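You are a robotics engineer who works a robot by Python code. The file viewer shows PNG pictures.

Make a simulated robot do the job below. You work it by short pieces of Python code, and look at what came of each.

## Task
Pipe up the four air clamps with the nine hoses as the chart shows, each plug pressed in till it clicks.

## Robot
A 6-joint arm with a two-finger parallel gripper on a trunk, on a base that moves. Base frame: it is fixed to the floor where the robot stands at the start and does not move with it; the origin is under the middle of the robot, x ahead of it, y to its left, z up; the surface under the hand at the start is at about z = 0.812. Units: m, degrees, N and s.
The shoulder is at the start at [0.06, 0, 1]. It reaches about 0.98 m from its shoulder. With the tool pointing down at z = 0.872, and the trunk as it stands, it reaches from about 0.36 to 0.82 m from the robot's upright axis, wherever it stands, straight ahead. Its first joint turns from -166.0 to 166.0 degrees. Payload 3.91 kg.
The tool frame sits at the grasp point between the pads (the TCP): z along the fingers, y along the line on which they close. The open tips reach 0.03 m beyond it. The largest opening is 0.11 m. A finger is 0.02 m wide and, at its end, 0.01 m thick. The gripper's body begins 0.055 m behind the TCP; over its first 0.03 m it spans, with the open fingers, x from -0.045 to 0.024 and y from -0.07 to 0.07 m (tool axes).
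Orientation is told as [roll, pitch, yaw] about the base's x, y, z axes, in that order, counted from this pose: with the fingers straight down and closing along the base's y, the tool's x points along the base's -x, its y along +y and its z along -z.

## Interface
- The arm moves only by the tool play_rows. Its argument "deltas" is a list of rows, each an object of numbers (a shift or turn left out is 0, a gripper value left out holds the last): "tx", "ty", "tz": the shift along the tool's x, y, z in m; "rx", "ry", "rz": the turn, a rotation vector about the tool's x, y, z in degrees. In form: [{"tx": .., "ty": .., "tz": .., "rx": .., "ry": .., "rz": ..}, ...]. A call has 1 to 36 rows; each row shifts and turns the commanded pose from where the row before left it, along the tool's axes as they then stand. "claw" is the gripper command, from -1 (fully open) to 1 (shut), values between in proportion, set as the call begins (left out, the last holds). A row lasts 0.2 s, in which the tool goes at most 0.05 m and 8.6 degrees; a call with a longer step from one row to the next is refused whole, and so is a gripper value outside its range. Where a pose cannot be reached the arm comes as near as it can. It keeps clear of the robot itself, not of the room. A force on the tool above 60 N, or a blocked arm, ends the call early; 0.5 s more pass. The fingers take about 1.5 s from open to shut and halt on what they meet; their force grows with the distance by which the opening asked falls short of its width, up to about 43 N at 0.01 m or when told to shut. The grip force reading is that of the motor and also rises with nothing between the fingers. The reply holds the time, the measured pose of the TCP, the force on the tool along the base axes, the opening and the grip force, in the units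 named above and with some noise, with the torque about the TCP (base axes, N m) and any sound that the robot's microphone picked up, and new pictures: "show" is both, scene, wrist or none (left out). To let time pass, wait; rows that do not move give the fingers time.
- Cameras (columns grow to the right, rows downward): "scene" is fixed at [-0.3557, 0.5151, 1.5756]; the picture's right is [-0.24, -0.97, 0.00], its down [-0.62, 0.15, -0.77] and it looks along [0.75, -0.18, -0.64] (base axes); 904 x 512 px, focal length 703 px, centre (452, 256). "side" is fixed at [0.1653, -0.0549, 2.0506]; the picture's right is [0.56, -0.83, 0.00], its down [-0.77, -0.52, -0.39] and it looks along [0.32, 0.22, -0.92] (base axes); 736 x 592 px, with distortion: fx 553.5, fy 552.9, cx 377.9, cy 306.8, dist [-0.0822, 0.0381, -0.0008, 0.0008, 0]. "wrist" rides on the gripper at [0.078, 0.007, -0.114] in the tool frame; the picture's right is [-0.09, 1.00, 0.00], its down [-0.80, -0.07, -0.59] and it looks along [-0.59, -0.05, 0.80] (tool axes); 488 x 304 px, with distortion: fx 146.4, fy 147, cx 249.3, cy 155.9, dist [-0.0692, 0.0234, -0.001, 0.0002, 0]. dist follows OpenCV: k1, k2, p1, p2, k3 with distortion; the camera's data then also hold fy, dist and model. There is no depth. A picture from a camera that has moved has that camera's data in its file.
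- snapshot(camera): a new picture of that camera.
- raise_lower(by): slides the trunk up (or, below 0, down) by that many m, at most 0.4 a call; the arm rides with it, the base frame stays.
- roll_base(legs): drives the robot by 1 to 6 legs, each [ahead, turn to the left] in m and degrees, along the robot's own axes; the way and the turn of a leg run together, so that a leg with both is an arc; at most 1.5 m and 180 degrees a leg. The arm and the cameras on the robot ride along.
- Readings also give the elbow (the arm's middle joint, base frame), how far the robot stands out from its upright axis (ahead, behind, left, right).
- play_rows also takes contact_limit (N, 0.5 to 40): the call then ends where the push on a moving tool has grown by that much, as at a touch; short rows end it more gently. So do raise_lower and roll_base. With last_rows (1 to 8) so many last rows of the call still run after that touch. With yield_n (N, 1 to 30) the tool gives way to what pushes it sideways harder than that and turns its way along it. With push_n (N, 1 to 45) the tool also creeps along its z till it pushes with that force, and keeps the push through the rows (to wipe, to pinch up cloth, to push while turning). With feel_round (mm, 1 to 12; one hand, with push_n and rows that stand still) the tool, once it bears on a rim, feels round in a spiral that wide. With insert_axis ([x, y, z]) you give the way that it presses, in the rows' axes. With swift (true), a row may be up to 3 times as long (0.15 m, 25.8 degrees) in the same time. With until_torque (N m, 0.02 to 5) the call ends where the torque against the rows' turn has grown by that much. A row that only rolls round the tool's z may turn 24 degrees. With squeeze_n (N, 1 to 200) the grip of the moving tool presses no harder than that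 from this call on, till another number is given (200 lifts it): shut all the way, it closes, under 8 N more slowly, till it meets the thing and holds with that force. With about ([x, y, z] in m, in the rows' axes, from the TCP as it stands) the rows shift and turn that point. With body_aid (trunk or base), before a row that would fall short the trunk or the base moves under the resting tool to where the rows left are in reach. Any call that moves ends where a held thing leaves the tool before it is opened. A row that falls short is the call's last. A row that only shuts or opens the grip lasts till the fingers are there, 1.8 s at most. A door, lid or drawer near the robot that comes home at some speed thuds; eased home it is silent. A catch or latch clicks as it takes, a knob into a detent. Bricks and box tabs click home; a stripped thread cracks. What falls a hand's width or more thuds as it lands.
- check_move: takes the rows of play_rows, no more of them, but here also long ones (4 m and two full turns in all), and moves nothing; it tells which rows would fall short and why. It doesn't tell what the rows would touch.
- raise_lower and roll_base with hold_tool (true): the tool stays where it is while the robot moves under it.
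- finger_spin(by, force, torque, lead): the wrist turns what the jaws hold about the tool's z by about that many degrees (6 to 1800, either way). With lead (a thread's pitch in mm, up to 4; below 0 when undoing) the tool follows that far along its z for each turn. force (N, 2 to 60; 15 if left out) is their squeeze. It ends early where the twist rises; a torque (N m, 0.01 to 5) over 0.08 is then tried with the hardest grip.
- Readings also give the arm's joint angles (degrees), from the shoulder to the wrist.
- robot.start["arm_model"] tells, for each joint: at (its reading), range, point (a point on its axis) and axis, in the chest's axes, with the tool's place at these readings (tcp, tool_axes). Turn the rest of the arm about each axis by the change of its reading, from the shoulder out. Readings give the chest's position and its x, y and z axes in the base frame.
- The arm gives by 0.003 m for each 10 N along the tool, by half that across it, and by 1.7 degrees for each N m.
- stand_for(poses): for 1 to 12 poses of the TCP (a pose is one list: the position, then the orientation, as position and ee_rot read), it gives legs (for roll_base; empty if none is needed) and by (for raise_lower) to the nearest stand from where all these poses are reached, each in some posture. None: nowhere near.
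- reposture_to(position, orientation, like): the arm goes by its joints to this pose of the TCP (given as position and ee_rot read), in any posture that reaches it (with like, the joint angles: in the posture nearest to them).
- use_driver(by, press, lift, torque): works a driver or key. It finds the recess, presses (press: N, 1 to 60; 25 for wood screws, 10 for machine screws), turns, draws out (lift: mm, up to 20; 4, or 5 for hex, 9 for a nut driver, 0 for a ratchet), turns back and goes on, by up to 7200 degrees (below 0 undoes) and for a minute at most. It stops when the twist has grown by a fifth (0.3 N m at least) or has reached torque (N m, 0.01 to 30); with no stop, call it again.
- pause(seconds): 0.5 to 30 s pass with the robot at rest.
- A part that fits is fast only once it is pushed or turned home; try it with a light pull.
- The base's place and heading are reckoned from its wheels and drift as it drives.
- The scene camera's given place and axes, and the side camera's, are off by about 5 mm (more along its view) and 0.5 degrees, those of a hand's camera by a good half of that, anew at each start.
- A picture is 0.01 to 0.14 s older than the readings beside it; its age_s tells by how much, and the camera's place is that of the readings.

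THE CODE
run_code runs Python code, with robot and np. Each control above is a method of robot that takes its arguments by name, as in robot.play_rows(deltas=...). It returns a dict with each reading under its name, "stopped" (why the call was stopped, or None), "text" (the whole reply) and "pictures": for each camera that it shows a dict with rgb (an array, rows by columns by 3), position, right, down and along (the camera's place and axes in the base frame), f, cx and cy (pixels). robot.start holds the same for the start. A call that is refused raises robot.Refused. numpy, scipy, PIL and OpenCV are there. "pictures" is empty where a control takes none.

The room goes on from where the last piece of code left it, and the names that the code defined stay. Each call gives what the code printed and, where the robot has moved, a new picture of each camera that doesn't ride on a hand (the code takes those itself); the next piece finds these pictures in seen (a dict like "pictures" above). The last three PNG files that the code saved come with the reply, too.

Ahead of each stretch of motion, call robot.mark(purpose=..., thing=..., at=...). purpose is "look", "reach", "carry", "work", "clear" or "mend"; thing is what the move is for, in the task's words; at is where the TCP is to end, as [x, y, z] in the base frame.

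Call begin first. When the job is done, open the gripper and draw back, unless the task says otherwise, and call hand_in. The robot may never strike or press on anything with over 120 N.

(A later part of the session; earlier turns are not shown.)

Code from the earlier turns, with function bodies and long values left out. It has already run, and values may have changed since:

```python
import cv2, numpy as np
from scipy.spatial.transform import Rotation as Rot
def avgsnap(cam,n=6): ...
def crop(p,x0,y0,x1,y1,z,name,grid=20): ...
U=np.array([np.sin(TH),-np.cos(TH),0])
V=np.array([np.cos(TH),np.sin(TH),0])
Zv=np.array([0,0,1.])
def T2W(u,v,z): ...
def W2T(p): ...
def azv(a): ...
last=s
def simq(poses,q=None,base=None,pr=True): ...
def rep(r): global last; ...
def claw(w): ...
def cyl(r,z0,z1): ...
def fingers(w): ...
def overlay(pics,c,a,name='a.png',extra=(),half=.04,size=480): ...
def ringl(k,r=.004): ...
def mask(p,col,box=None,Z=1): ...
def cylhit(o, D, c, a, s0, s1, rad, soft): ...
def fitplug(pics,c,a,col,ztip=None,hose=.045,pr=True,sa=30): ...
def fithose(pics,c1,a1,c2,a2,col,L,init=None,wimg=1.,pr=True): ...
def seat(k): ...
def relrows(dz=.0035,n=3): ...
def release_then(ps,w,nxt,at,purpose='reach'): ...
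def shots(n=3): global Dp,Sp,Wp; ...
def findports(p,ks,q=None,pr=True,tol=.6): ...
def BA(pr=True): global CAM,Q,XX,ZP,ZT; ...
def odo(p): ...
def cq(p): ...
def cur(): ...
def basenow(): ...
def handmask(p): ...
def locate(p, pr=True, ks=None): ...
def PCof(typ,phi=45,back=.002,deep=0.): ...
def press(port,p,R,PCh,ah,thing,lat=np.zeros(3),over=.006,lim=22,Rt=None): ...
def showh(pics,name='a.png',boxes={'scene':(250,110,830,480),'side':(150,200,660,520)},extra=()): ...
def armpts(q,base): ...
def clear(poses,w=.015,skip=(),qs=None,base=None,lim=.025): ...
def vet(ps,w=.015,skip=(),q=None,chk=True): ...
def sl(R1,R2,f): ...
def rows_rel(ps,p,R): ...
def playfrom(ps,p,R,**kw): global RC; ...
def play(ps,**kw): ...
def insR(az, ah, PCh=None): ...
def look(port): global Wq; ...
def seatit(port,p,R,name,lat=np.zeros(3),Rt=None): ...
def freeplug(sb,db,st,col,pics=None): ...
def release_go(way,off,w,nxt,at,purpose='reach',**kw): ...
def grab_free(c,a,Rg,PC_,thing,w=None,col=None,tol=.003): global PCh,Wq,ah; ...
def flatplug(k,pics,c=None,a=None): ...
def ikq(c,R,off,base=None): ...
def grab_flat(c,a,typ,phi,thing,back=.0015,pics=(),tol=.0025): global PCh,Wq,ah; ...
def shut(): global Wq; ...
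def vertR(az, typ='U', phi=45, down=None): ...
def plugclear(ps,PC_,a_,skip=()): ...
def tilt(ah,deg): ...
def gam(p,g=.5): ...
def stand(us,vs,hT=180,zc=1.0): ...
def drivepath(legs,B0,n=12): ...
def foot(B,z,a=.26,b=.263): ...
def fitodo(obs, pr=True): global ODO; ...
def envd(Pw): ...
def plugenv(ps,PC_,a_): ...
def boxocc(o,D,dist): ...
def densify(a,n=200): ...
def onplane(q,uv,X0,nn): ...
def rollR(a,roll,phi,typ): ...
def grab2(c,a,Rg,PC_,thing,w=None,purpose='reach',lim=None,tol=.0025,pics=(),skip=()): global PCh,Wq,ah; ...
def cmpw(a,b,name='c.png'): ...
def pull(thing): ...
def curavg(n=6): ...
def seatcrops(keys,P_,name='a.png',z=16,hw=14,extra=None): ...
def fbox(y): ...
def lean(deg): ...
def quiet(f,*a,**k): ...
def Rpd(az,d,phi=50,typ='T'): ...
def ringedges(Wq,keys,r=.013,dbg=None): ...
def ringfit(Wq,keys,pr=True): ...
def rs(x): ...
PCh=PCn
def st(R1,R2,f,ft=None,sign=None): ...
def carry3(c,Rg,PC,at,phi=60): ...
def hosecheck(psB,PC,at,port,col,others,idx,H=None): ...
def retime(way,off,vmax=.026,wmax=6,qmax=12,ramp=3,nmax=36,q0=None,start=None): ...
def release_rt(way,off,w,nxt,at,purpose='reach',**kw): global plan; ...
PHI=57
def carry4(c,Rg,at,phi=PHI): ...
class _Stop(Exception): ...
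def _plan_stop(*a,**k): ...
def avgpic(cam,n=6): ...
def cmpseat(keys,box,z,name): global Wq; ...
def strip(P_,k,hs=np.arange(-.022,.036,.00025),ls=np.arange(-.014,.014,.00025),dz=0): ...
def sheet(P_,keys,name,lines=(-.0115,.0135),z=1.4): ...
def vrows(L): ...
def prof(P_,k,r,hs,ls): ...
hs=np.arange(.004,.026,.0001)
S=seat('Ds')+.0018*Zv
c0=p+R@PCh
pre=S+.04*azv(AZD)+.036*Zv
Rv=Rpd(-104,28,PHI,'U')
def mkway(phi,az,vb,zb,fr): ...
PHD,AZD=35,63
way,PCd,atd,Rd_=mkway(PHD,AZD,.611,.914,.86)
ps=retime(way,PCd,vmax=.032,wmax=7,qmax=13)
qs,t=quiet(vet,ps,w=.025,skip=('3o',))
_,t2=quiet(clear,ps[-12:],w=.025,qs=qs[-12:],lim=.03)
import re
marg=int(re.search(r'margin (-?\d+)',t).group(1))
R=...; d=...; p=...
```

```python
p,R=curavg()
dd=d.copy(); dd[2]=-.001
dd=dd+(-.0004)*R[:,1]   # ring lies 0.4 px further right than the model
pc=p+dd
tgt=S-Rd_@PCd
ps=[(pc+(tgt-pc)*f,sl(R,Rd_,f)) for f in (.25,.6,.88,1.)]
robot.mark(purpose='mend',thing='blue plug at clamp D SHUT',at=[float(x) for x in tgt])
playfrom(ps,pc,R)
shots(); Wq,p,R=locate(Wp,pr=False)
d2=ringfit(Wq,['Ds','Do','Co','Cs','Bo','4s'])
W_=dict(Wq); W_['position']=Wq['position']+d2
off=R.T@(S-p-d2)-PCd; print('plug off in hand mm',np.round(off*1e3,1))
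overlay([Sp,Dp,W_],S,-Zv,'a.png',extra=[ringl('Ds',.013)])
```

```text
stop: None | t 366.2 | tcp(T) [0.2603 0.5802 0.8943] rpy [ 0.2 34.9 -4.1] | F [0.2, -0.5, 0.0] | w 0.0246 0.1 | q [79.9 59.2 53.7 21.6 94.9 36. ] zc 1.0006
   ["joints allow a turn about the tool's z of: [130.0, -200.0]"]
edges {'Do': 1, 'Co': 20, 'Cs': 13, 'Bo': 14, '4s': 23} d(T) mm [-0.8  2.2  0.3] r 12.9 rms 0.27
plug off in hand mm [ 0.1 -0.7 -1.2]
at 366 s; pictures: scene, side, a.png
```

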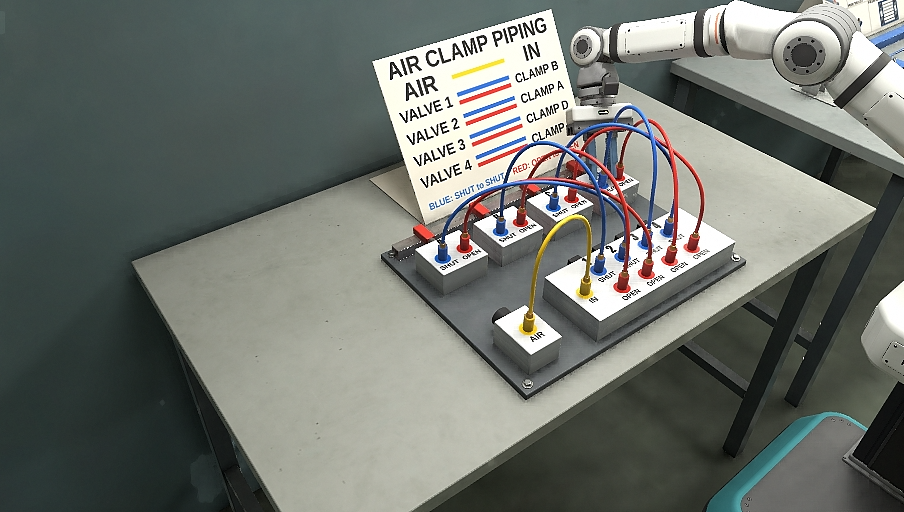

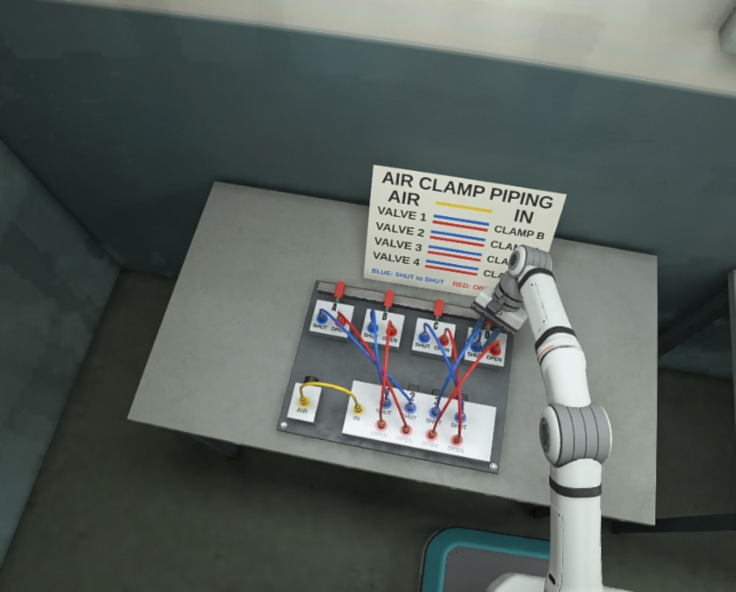

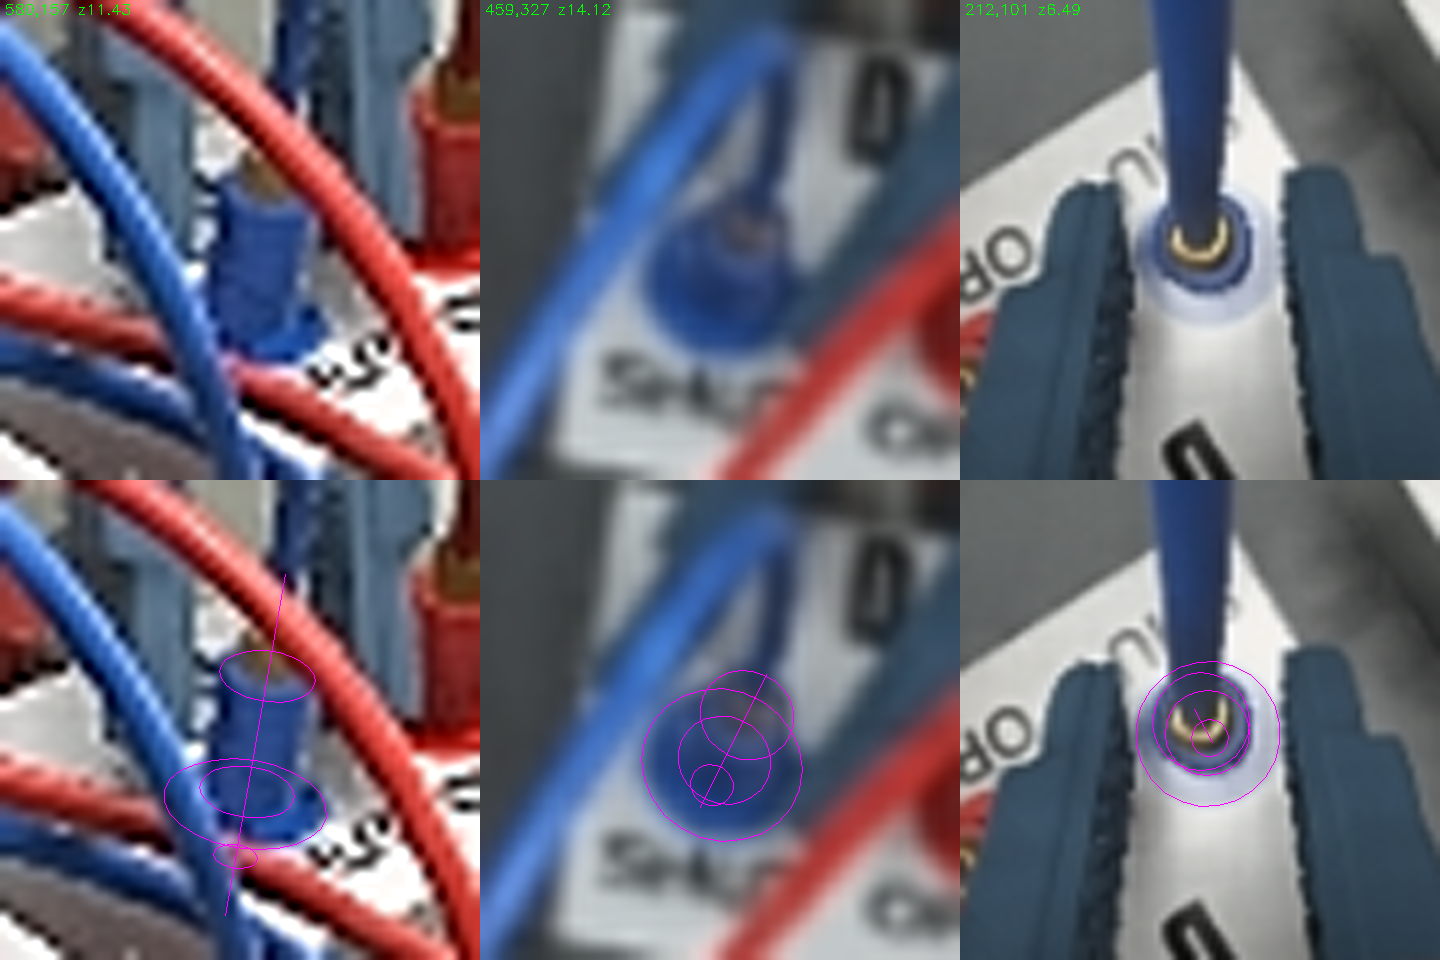

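```python
def plugh(k,n=8):
    Sq=cq(avgsnap('scene',n)); c=prof(Sq,k,.0065,hs,np.linspace(-.003,.003,7)); Y=c@[.3,.59,.11]
    m=(hs>.009)&(hs<.019); i=np.argmax(np.where(m,Y,-1))
    c2_=prof(Sq,k,.005,hs,np.linspace(-.002,.002,5)); s_=c2_[:,0]-c2_[:,2]
    lo=s_[(hs>.005)&(hs<.009)].mean(); hi=s_[(hs>.016)&(hs<.021)].max(); j=np.argmax((s_>(lo+hi)/2)&(hs>.010))
    return round(hs[i]*1e3,1),round(hs[j]*1e3,1)
print('before',plugh('Ds'))
robot.mark(purpose='mend',thing='press the blue plug at clamp D SHUT home again',at=[float(x) for x in tgt-.002*Zv])
rep(robot.play_rows(deltas=[dict(ty=-.0005)],claw=1))
p,R=curavg(); PCh=PCd.copy(); ah=atd.copy()
up=R.T@Zv
rep(robot.play_rows(deltas=vrows((-.0025,-.0025,-.002,-.0015,0)),contact_limit=22))
p2,R2=curavg(); print('moved',np.round((p2+R2@PCh-p-R@PCh)*1e3,1),last['torque'])
print('after',plugh('Ds'))
shots(); Wq,p,R=locate(Wp,pr=False)
overlay([Sp,Dp,Wq],seat('Ds'),-Zv,'a.png',extra=[ringl('Ds',.013)])
```

```text
before (np.float64(14.6), np.float64(15.2))
stop: None | t 367.0 | tcp(T) [0.2604 0.5804 0.8943] rpy [ 0.2 34.9 -4.1] | F [0.3, 0.0, 0.7] | w 0.0147 43.1 | q [79.9 59.2 53.6 21.6 94.9 36. ] zc 1.0007
   ["joints allow a turn about the tool's z of: [130.0, -200.0]"]
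stop: None | t 368.2 | tcp(T) [0.2613 0.5816 0.8925] rpy [ 0.3 35.1 -4. ] | F [-0.2, -0.7, 11.7] | w 0.0147 42.7 | q [79.9 59.7 53.2 21.8 95.1 35.8] zc 0.9988
   ["joints allow a turn about the tool's z of: [130.0, -200.0]"]
moved [ 1.4 -0.3 -1.7] [0.0, 0.18, 0.0]
after (np.float64(12.5), np.float64(13.6))
at 368 s; pictures: scene, side, a.png
```

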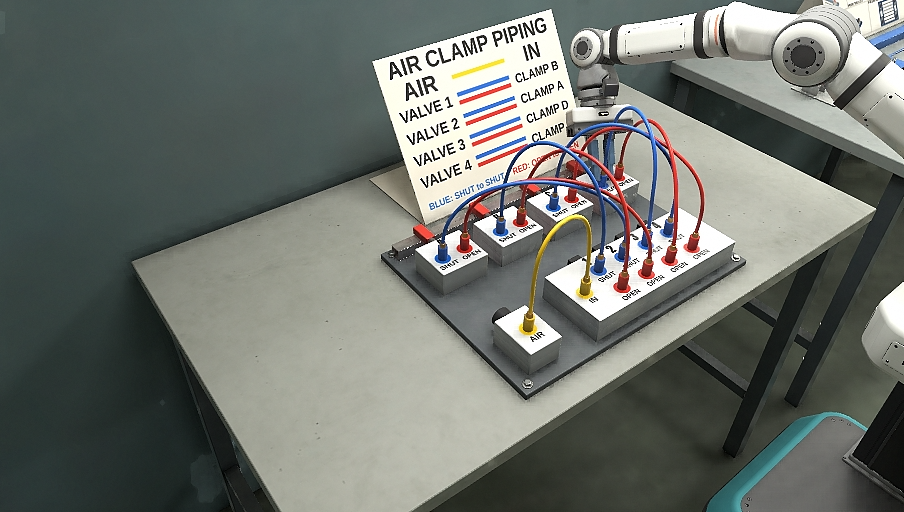

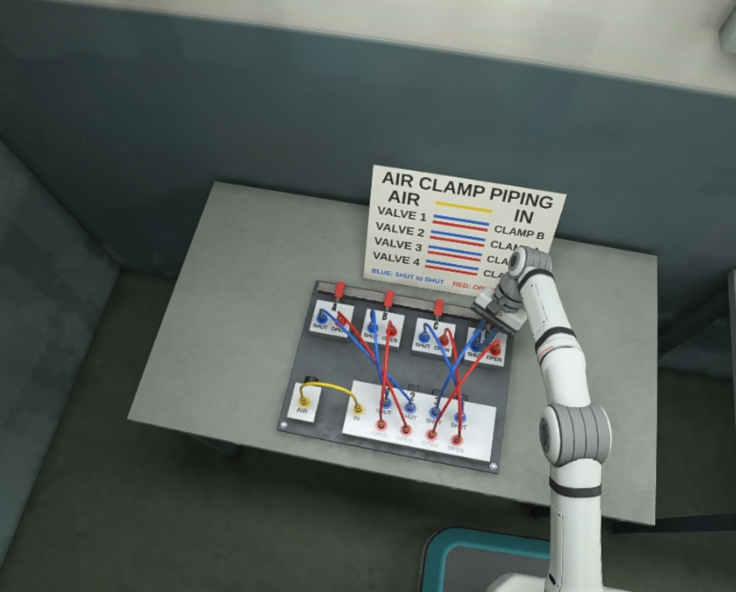

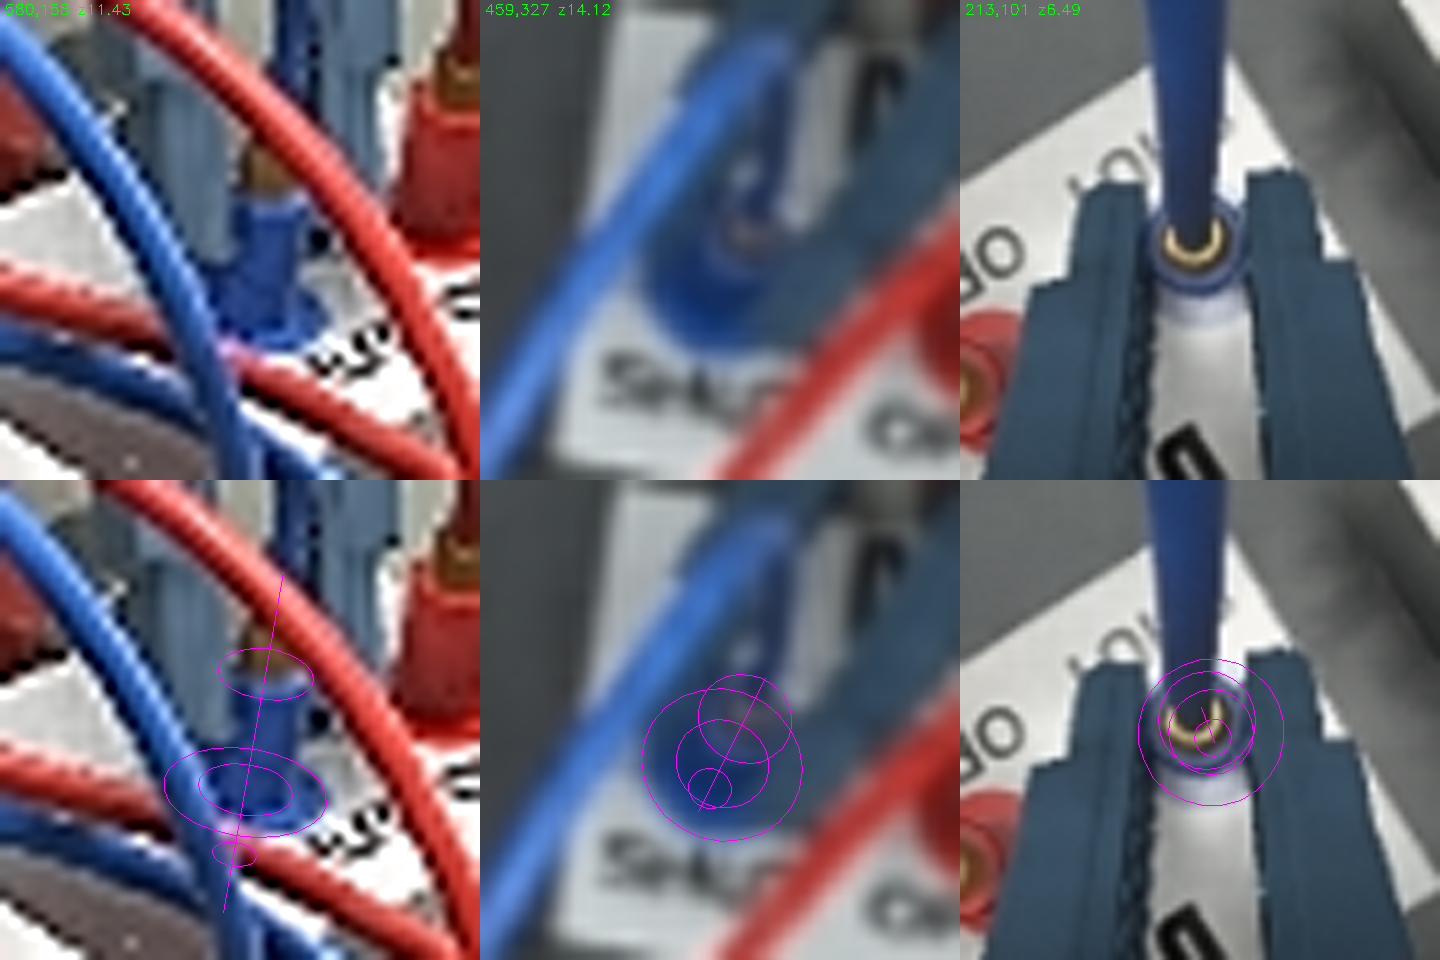

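```python
def sockload(n=1):
    F=np.array(last['contact_force']); T_=np.array(last['torque'])
    m=re.search(r'mean force: \[([^\]]*)\]',last['text'])
    if 'mean force' in last: F=np.array(last['mean force'])
    p_,R_=cur(); r_=R_@PCh+.0175*(R_@ah)   # middle of the pin
    print('F',F,'T',T_,'moment at the pin',np.round(T_-np.cross(r_,F),3))
sockload()
p,R=curavg(); pz0=(p+R@PCh).copy()
robot.mark(purpose='work',thing='light pull on the blue plug at clamp D SHUT',at=[float(x) for x in p])
up=R.T@Zv
rep(robot.play_rows(deltas=vrows((.0045,.004,0,0,0,0))))
sockload()
p2,R2=curavg(10); print('moved',np.round((p2+R2@PCh-pz0)*1e3,1))
print('height',plugh('Ds'))
```

```text
F [-0.2 -0.7 11.7] T [0.   0.18 0.  ] moment at the pin [ 0.015  0.005 -0.01 ]
stop: None | t 369.5 | tcp(T) [0.2592 0.5815 0.8925] rpy [-0.  34.7 -4.3] | F [-0.8, -1.2, -2.0] | w 0.0147 42.8 | q [79.8 59.2 53.9 21.4 94.7 36. ] zc 1.0
   ['mean force: [-0.09, -0.73, -1.61]', "joints allow a turn about the tool's z of: [130.0, -200.0]"]
F [-0.09 -0.73 -1.61] T [-0.07 -0.12  0.02] moment at the pin [-0.037 -0.101  0.01 ]
moved [-0.8  1.7 -0.2]
height (np.float64(12.1), np.float64(14.1))
at 370 s; pictures: scene, side
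```

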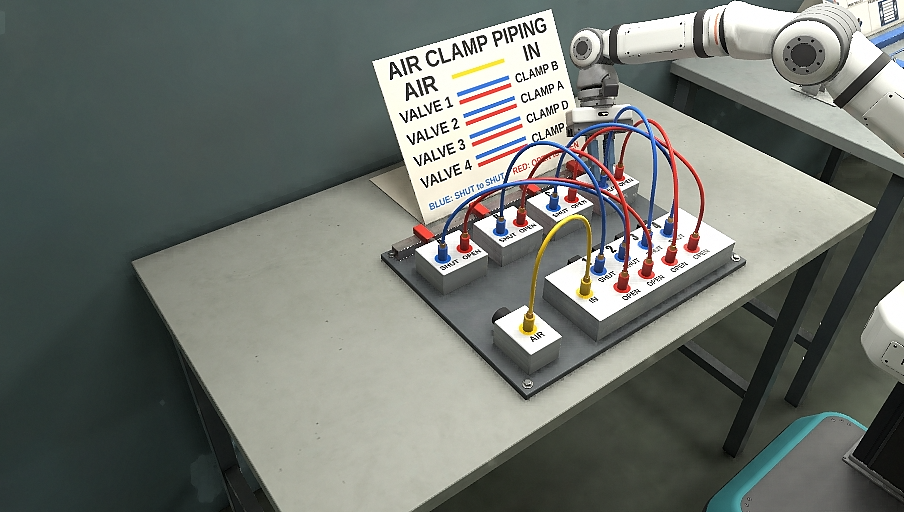

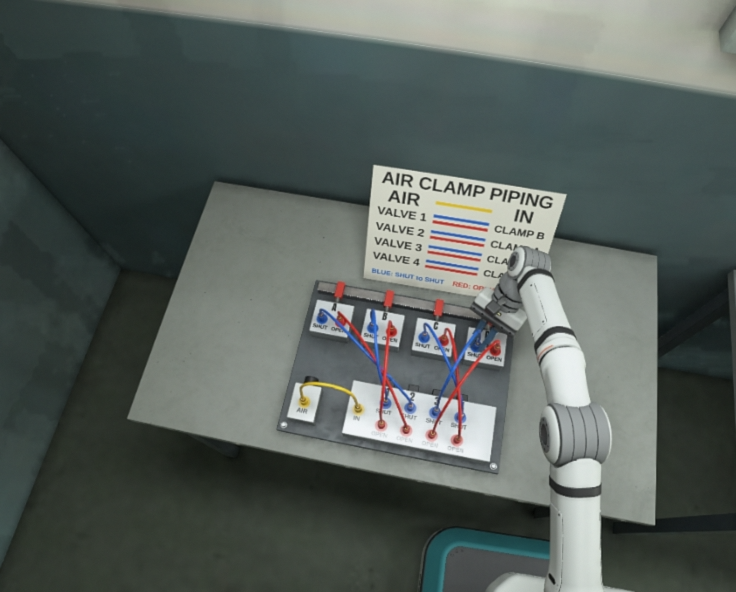

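```python
p,R=curavg()
M=np.array([-.037,-.101,0]); ax=R.T@(M/np.linalg.norm(M))*.65
piv=PCh+.0175*ah
rot=Rot.from_rotvec(np.radians(ax)).as_matrix()
t=up*.003+piv-rot@piv
rep(robot.play_rows(deltas=[dict(tx=float(t[0]),ty=float(t[1]),tz=float(t[2]),rx=float(ax[0]),ry=float(ax[1]),rz=float(ax[2])),{},{},{},{}]))
sockload()
p2,R2=curavg(10); print('moved',np.round((p2+R2@PCh-pz0)*1e3,1))
print('height',plugh('Ds'))
```

```text
stop: None | t 370.6 | tcp(T) [0.2593 0.5803 0.8972] rpy [-0.4 34.3 -4.4] | F [0.2, -2.2, -3.8] | w 0.0147 42.6 | q [79.6 58.9 53.9 21.  94.8 36.4] zc 1.0
   ['mean force: [-0.14, -1.68, -4.09]', "joints allow a turn about the tool's z of: [130.0, -200.0]"]
F [-0.14 -1.68 -4.09] T [-0.1  -0.12  0.02] moment at the pin [-0.024 -0.07  -0.003]
moved [-1.7  1.   4.5]
height (np.float64(15.5), np.float64(16.7))
at 371 s; pictures: scene, side
```

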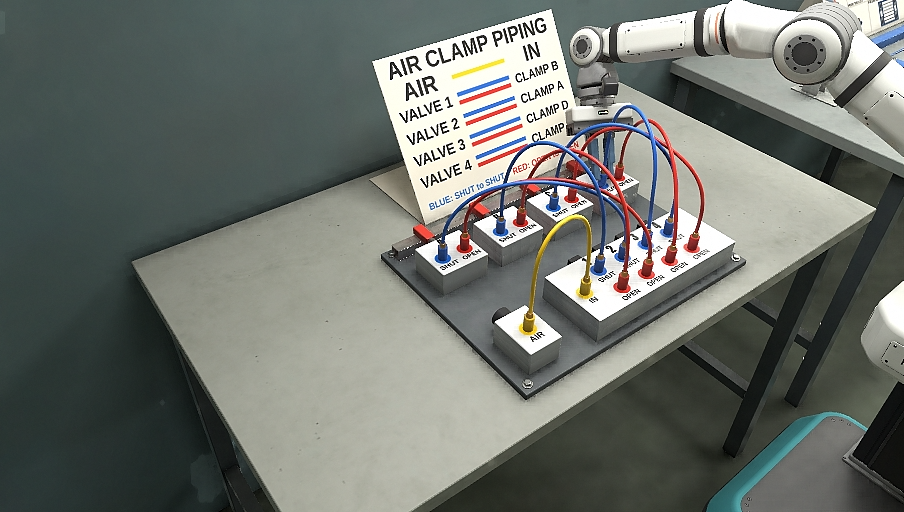

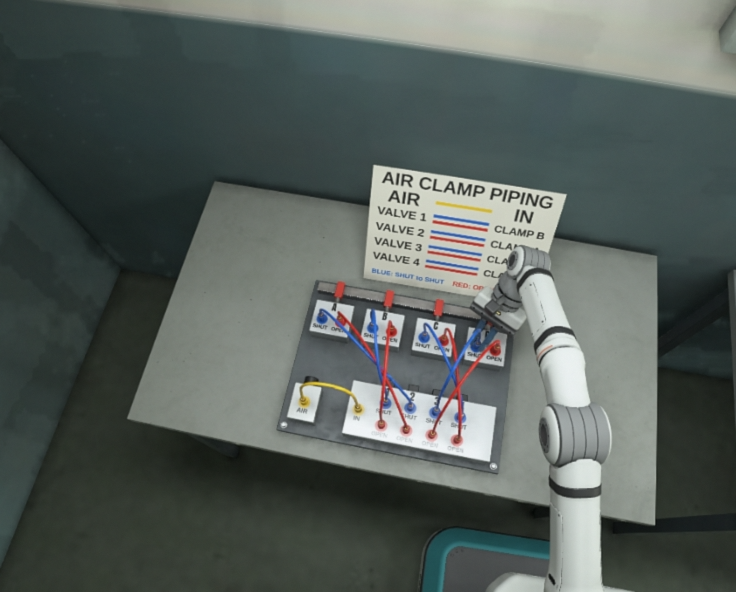

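```python
p,R=curavg()
robot.mark(purpose='mend',thing='lift the loose blue plug clear of clamp D SHUT',at=[float(x) for x in p+.017*Zv])
up=R.T@Zv
r=robot.play_rows(deltas=vrows((.004,.006,.005,.002,0,0)),contact_limit=15); rep(r)
sockload()
shots(); Wq,p,R=locate(Wp,pr=False)
d=ringfit(Wq,['Ds','Do','Co','Cs','Bo','4s'])
W_=dict(Wq); W_['position']=Wq['position']+d
S=seat('Ds')
c=p+d+R@PCh; print('plug-seat',np.round([(c-S)@U,(c-S)@V,(c-S)[2]],4), 'axis',R@ah)
overlay([Sp,Dp,W_],c,R@ah,'a.png',extra=[ringl('Ds'),ringl('Ds',.013)])
crop(avgsnap('scene',8),588,155,620,192,26,'b.png',5)
```

```text
stop: None | t 372.1 | tcp(T) [0.2591 0.5813 0.9156] rpy [-0.2 34.5 -4.2] | F [-0.4, -0.9, 0.0] | w 0.0147 43.3 | q [79.7 58.1 52.6 21.3 96.8 37.1] zc 1.0001
   ['mean force: [0.12, 0.2, -0.01]', "joints allow a turn about the tool's z of: [130.0, -210.0]", 'heard: pop']
F [ 0.12  0.2  -0.01] T [ 0.01  0.   -0.02] moment at the pin [ 0.001  0.005 -0.017]
edges {'Do': 1, 'Co': 19, 'Cs': 13, 'Bo': 14, '4s': 23} d(T) mm [-0.3  1.1 -1. ] r 12.89 rms 0.25
plug-seat [-0.0015 -0.0002  0.0206] axis [ 0.0078 -0.0036 -1.    ]
at 372 s; pictures: scene, side, a.png, b.png
```

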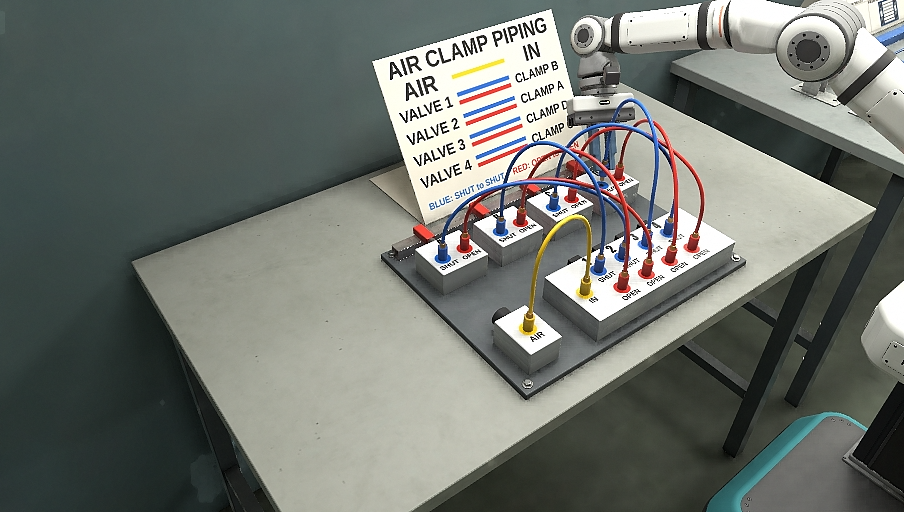

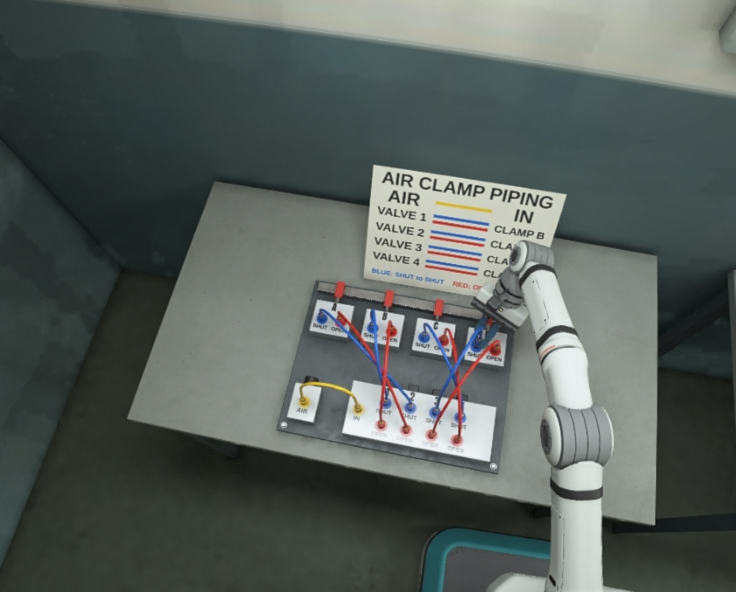

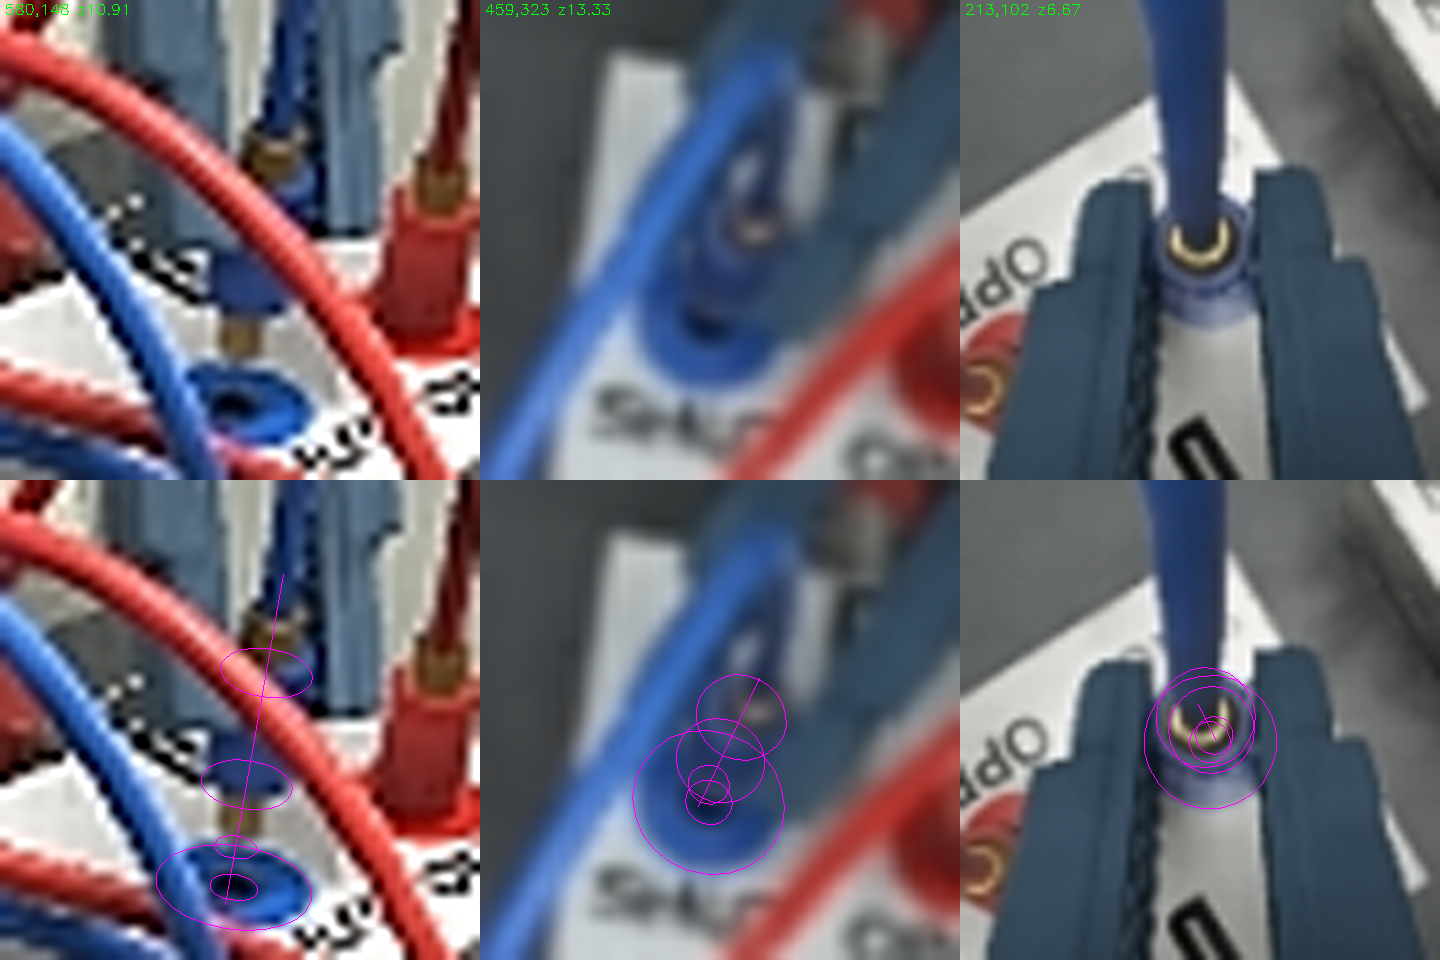

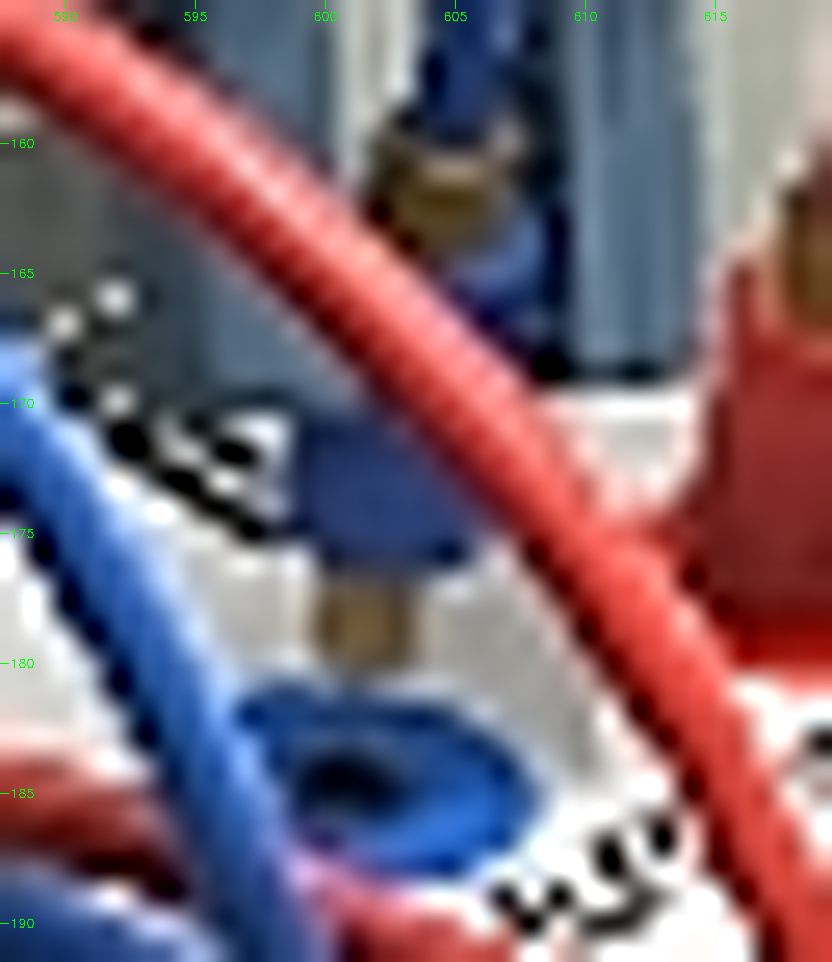

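```python
Rt=insR(AZD,ah)
ok=press('Ds',p+d+.0002*U+.0002*V,R,PCh,ah,'press the blue plug into clamp D SHUT',over=.0085,lim=22,Rt=Rt)
print(ok); sockload()
print('height',plugh('Ds'))
shots(); Wq,p,R=locate(Wp,pr=False)
overlay([Sp,Dp,Wq],seat('Ds'),-Zv,'a.png',extra=[ringl('Ds',.013)])
```

```text
stop: None | t 373.8 | tcp(T) [0.2608 0.5814 0.8922] rpy [ 0.6 35.2 -3.9] | F [-3.3, 3.5, 16.5] | w 0.0147 43.0 | q [80.  59.7 53.3 21.9 95.  35.7] zc 1.0009
   ["joints allow a turn about the tool's z of: [130.0, -200.0]", 'heard: snap']
still to go mm -2.6 torque [0.08, 0.24, -0.05]
(True, np.float64(-0.0026127909345647904))
F [-3.3  3.5 16.5] T [ 0.08  0.24 -0.05] moment at the pin [-0.094 -0.137 -0.005]
height (np.float64(12.4), np.float64(13.9))
at 374 s; pictures: scene, side, a.png
```

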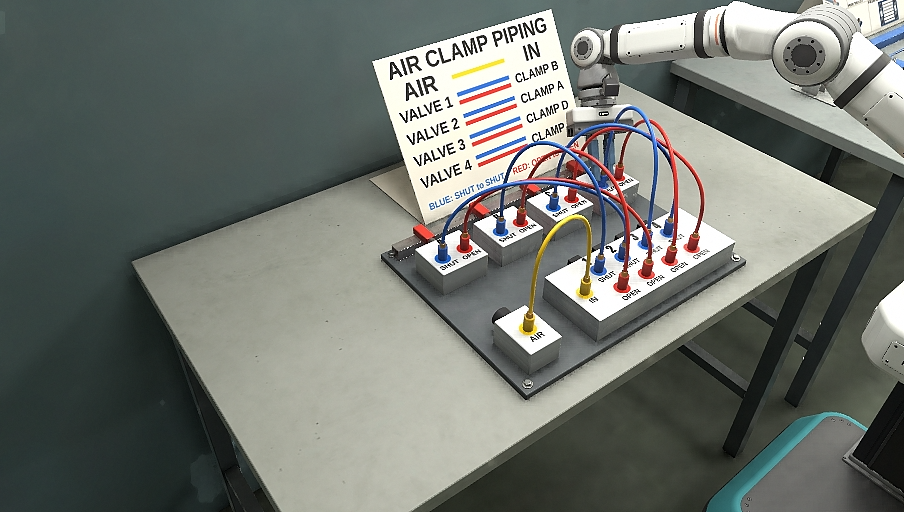

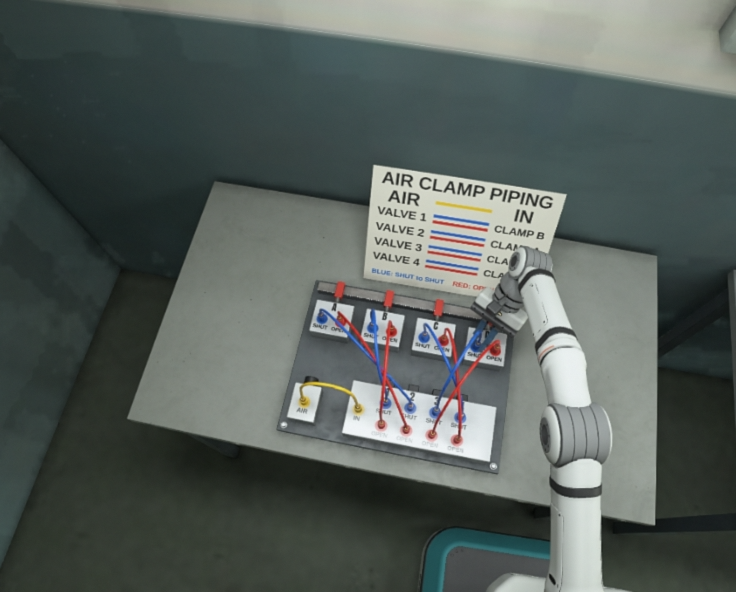

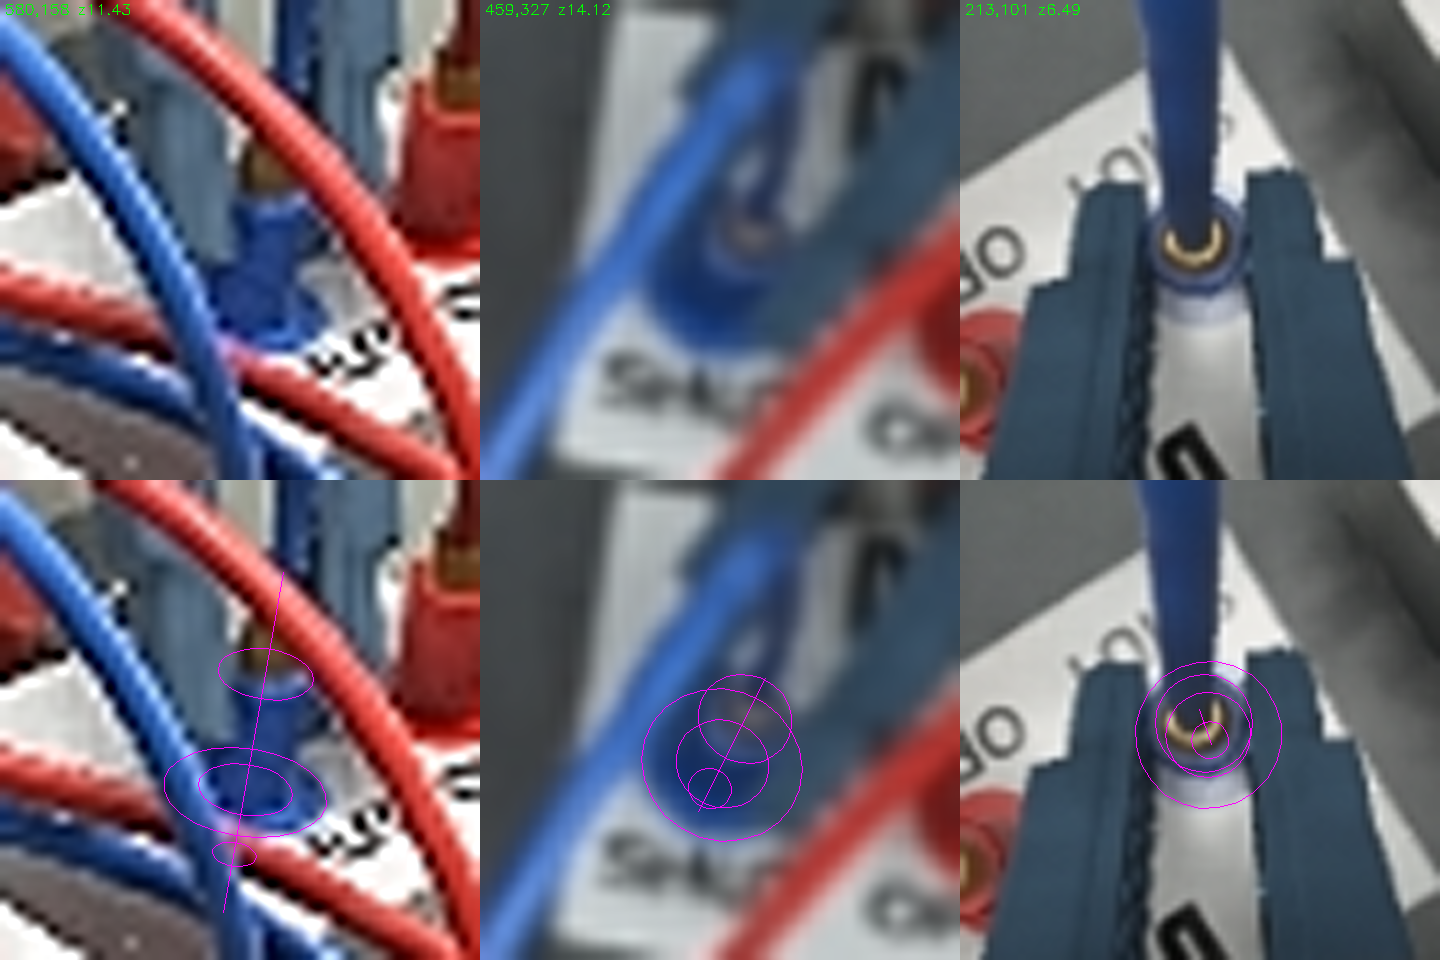

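```python
def loads():
    F=np.array(last['contact_force'],float); T_=np.array(last['torque'],float)
    m=re.search(r'mean force[^\[]*\[([^\]]*)\]',last['text'])
    if m: F=np.array([float(x) for x in m.group(1).split(',')])
    p_,R_=cur(); r_=R_@PCh+.0175*(R_@ah)
    return F,T_-np.cross(r_,F),R_
def nullstep(dz,gl=1.,gr=1.,hold=3):
    F,M,R_=loads()
    t=R_.T@(np.array([F[0],F[1],0])/3000*gl+dz*Zv)
    ax=R_.T@(np.array([M[0],M[1],0])*4.0*gr); n=np.linalg.norm(ax)
    if n>.8: ax*=.8/n
    piv=PCh+.0175*ah; t=t+piv-Rot.from_rotvec(np.radians(ax)).as_matrix()@piv
    k=2 if abs(dz)>.005 else 1
    row=dict(tx=float(t[0]/k),ty=float(t[1]/k),tz=float(t[2]/k),rx=float(ax[0]/k),ry=float(ax[1]/k),rz=float(ax[2]/k))
    rep(robot.play_rows(deltas=[row]*k+[{}]*hold))
    F,M,_=loads(); print('  F',np.round(F,1),'M',np.round(M,3),'height',plugh('Ds'))
    return F,M
p,R=curavg()
robot.mark(purpose='work',thing='light pull on the blue plug at clamp D SHUT',at=[float(x) for x in p])
F,M=nullstep(.0095)
F,M=nullstep(float(np.clip((F[2]+4.5)/1900,0,.004)))
```

```text
stop: None | t 374.8 | tcp(T) [0.2589 0.5811 0.8927] rpy [-0.3 34.1 -4.5] | F [2.8, -0.5, -8.1] | w 0.0147 42.9 | q [79.6 58.8 54.4 20.9 94.1 36.4] zc 0.9996
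   ['mean force: [2.46, -0.64, -6.7]', "joints allow a turn about the tool's z of: [130.0, -200.0]"]
  F [ 2.5 -0.6 -6.7] M [-0.037 -0.003  0.013] height (np.float64(12.1), np.float64(14.1))
stop: None | t 375.7 | tcp(T) [0.259  0.5812 0.8927] rpy [-0.4 34.2 -4.5] | F [0.8, -1.4, -8.4] | w 0.0147 43.0 | q [79.6 58.9 54.2 20.9 94.3 36.4] zc 0.9997
   ['mean force: [0.64, -1.41, -8.32]', "joints allow a turn about the tool's z of: [130.0, -200.0]"]
  F [ 0.6 -1.4 -8.3] M [-0.022  0.011 -0.039] height (np.float64(12.1), np.float64(14.1))
at 376 s; pictures: scene, side
```

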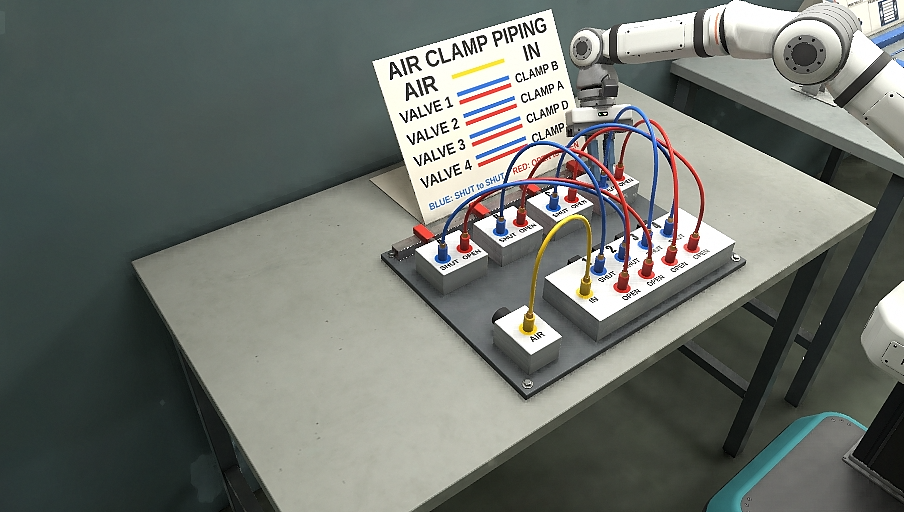

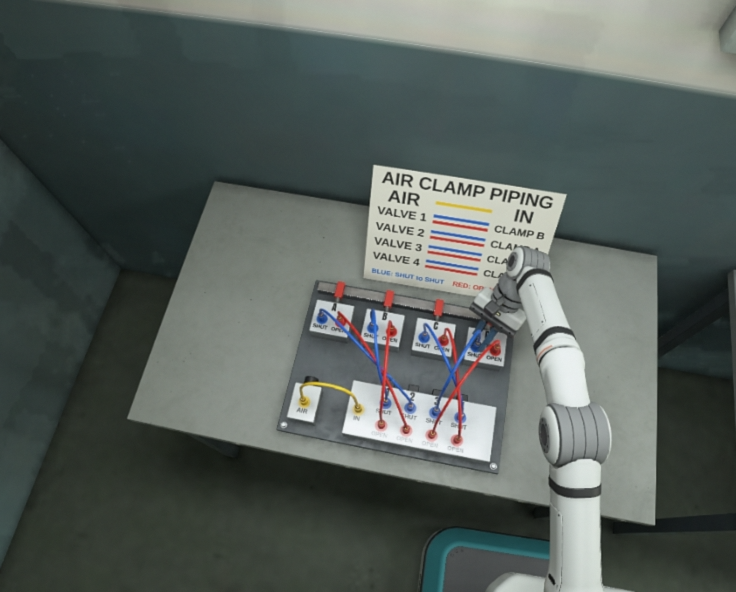

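```python
p,R=cur(); c0=p+R@PCh
PC3,at3,_=PCof('U',PHI,0.,.0058)
S3=seat('3o'); R3=insR(-102,at3)
Rv=Rpd(-104,28,PHI,'U')
def backway():
    p,R=cur(); sh=R@(PC3-PCd)
    return [(seat('Ds')+.0018*Zv+.028*azv(AZD)+.022*Zv+Rd_@(PC3-PCd),Rd_),(T2W(.32,.611,.918),st(Rv,Rd_,.86)),(T2W(.385,.581,.936),st(Rv,Rd_,.61)),(T2W(.395,.42,.95),Rv),(T2W(.30,.305,.945),Rpd(-100,46,PHI,'U')),(T2W(.20,.303,.918),Rpd(-102,72,PHI,'U')),(S3+.036*azv(-102)+.012*Zv,R3)]
way=backway()
ps=retime(way,PC3,vmax=.032,wmax=7,qmax=13)
qs,t=quiet(vet,ps,w=.025,skip=('Ds','3o')); print(t)
plugenv(ps,PC3,at3)
for i in list(range(0,7))+list(range(len(ps)-6,len(ps))): print(i,np.round(W2T(ps[i][0]+ps[i][1]@PC3),3),quiet(clear,[ps[i]],w=.025,qs=[qs[i]],lim=.04)[1])
```

```text
rows 27 speed factor 1.0
n 27 q end [ 26.  25. 135. -89.  55. 157.] min [ 26.   0.  41. -89.  33.  21.] max [ 88.  63. 137.  21. 103. 157.] step [ 6.  6. 10.  9.  7. 12.] margin 10 err 0.0
clear {'fing': (0.0117, 'D', 0)} hoses {('b4', 'fing'): (0.01, 0), ('r4', 'fing'): (0.006, 1)}
every row is in reach
  plug to room 0.012 valve row 24 | chart []
0 [0.255 0.573 0.88 ] clear {'fing': (0.0117, 'D', 0)} hoses {('b4', 'body'): (0.034, 0), ('r4', 'body'): (0.025, 0), ('b4', 'cam'): (0.03, 0), ('b4', 'fing'): (0.01, 0), ('r4', 'fing'): (0.007, 0)}
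1 [0.265 0.586 0.893] clear {'fing': (0.0242, 'D', 0)} hoses {('b4', 'fing'): (0.012, 0), ('r4', 'fing'): (0.006, 0)}
2 [0.289 0.6   0.907] clear {'fing': (0.0385, 'D', 0)} hoses {('b4', 'fing'): (0.032, 0), ('r4', 'fing'): (0.013, 0)}
3 [0.319 0.606 0.917] clear {} hoses {('r4', 'fing'): (0.034, 0)}
4 [0.347 0.598 0.925] clear {} hoses {}
5 [0.372 0.585 0.932] clear {} hoses {}
6 [0.385 0.563 0.937] clear {} hoses {}
21 [0.219 0.303 0.923] clear {} hoses {('r3', 'fing'): (0.036, 0), ('r4', 'fing'): (0.035, 0)}
22 [0.203 0.304 0.917] clear {} hoses {('r3', 'fing'): (0.039, 0), ('r4', 'fing'): (0.031, 0)}
23 [0.193 0.308 0.906] clear {} hoses {('r4', 'fing'): (0.029, 0)}
24 [0.186 0.313 0.894] clear {'fing': (0.0286, 'valve', 0)} hoses {('r4', 'fing'): (0.025, 0)}
25 [0.181 0.316 0.885] clear {'fing': (0.0194, 'valve', 0)} hoses {('r1', 'fing'): (0.034, 0), ('r4', 'fing'): (0.025, 0)}
26 [0.178 0.318 0.88 ] clear {'fing': (0.0149, 'valve', 0)} hoses {('r1', 'fing'): (0.031, 0), ('r4', 'fing'): (0.025, 0)}
at 376 s; pictures: scene, side
```

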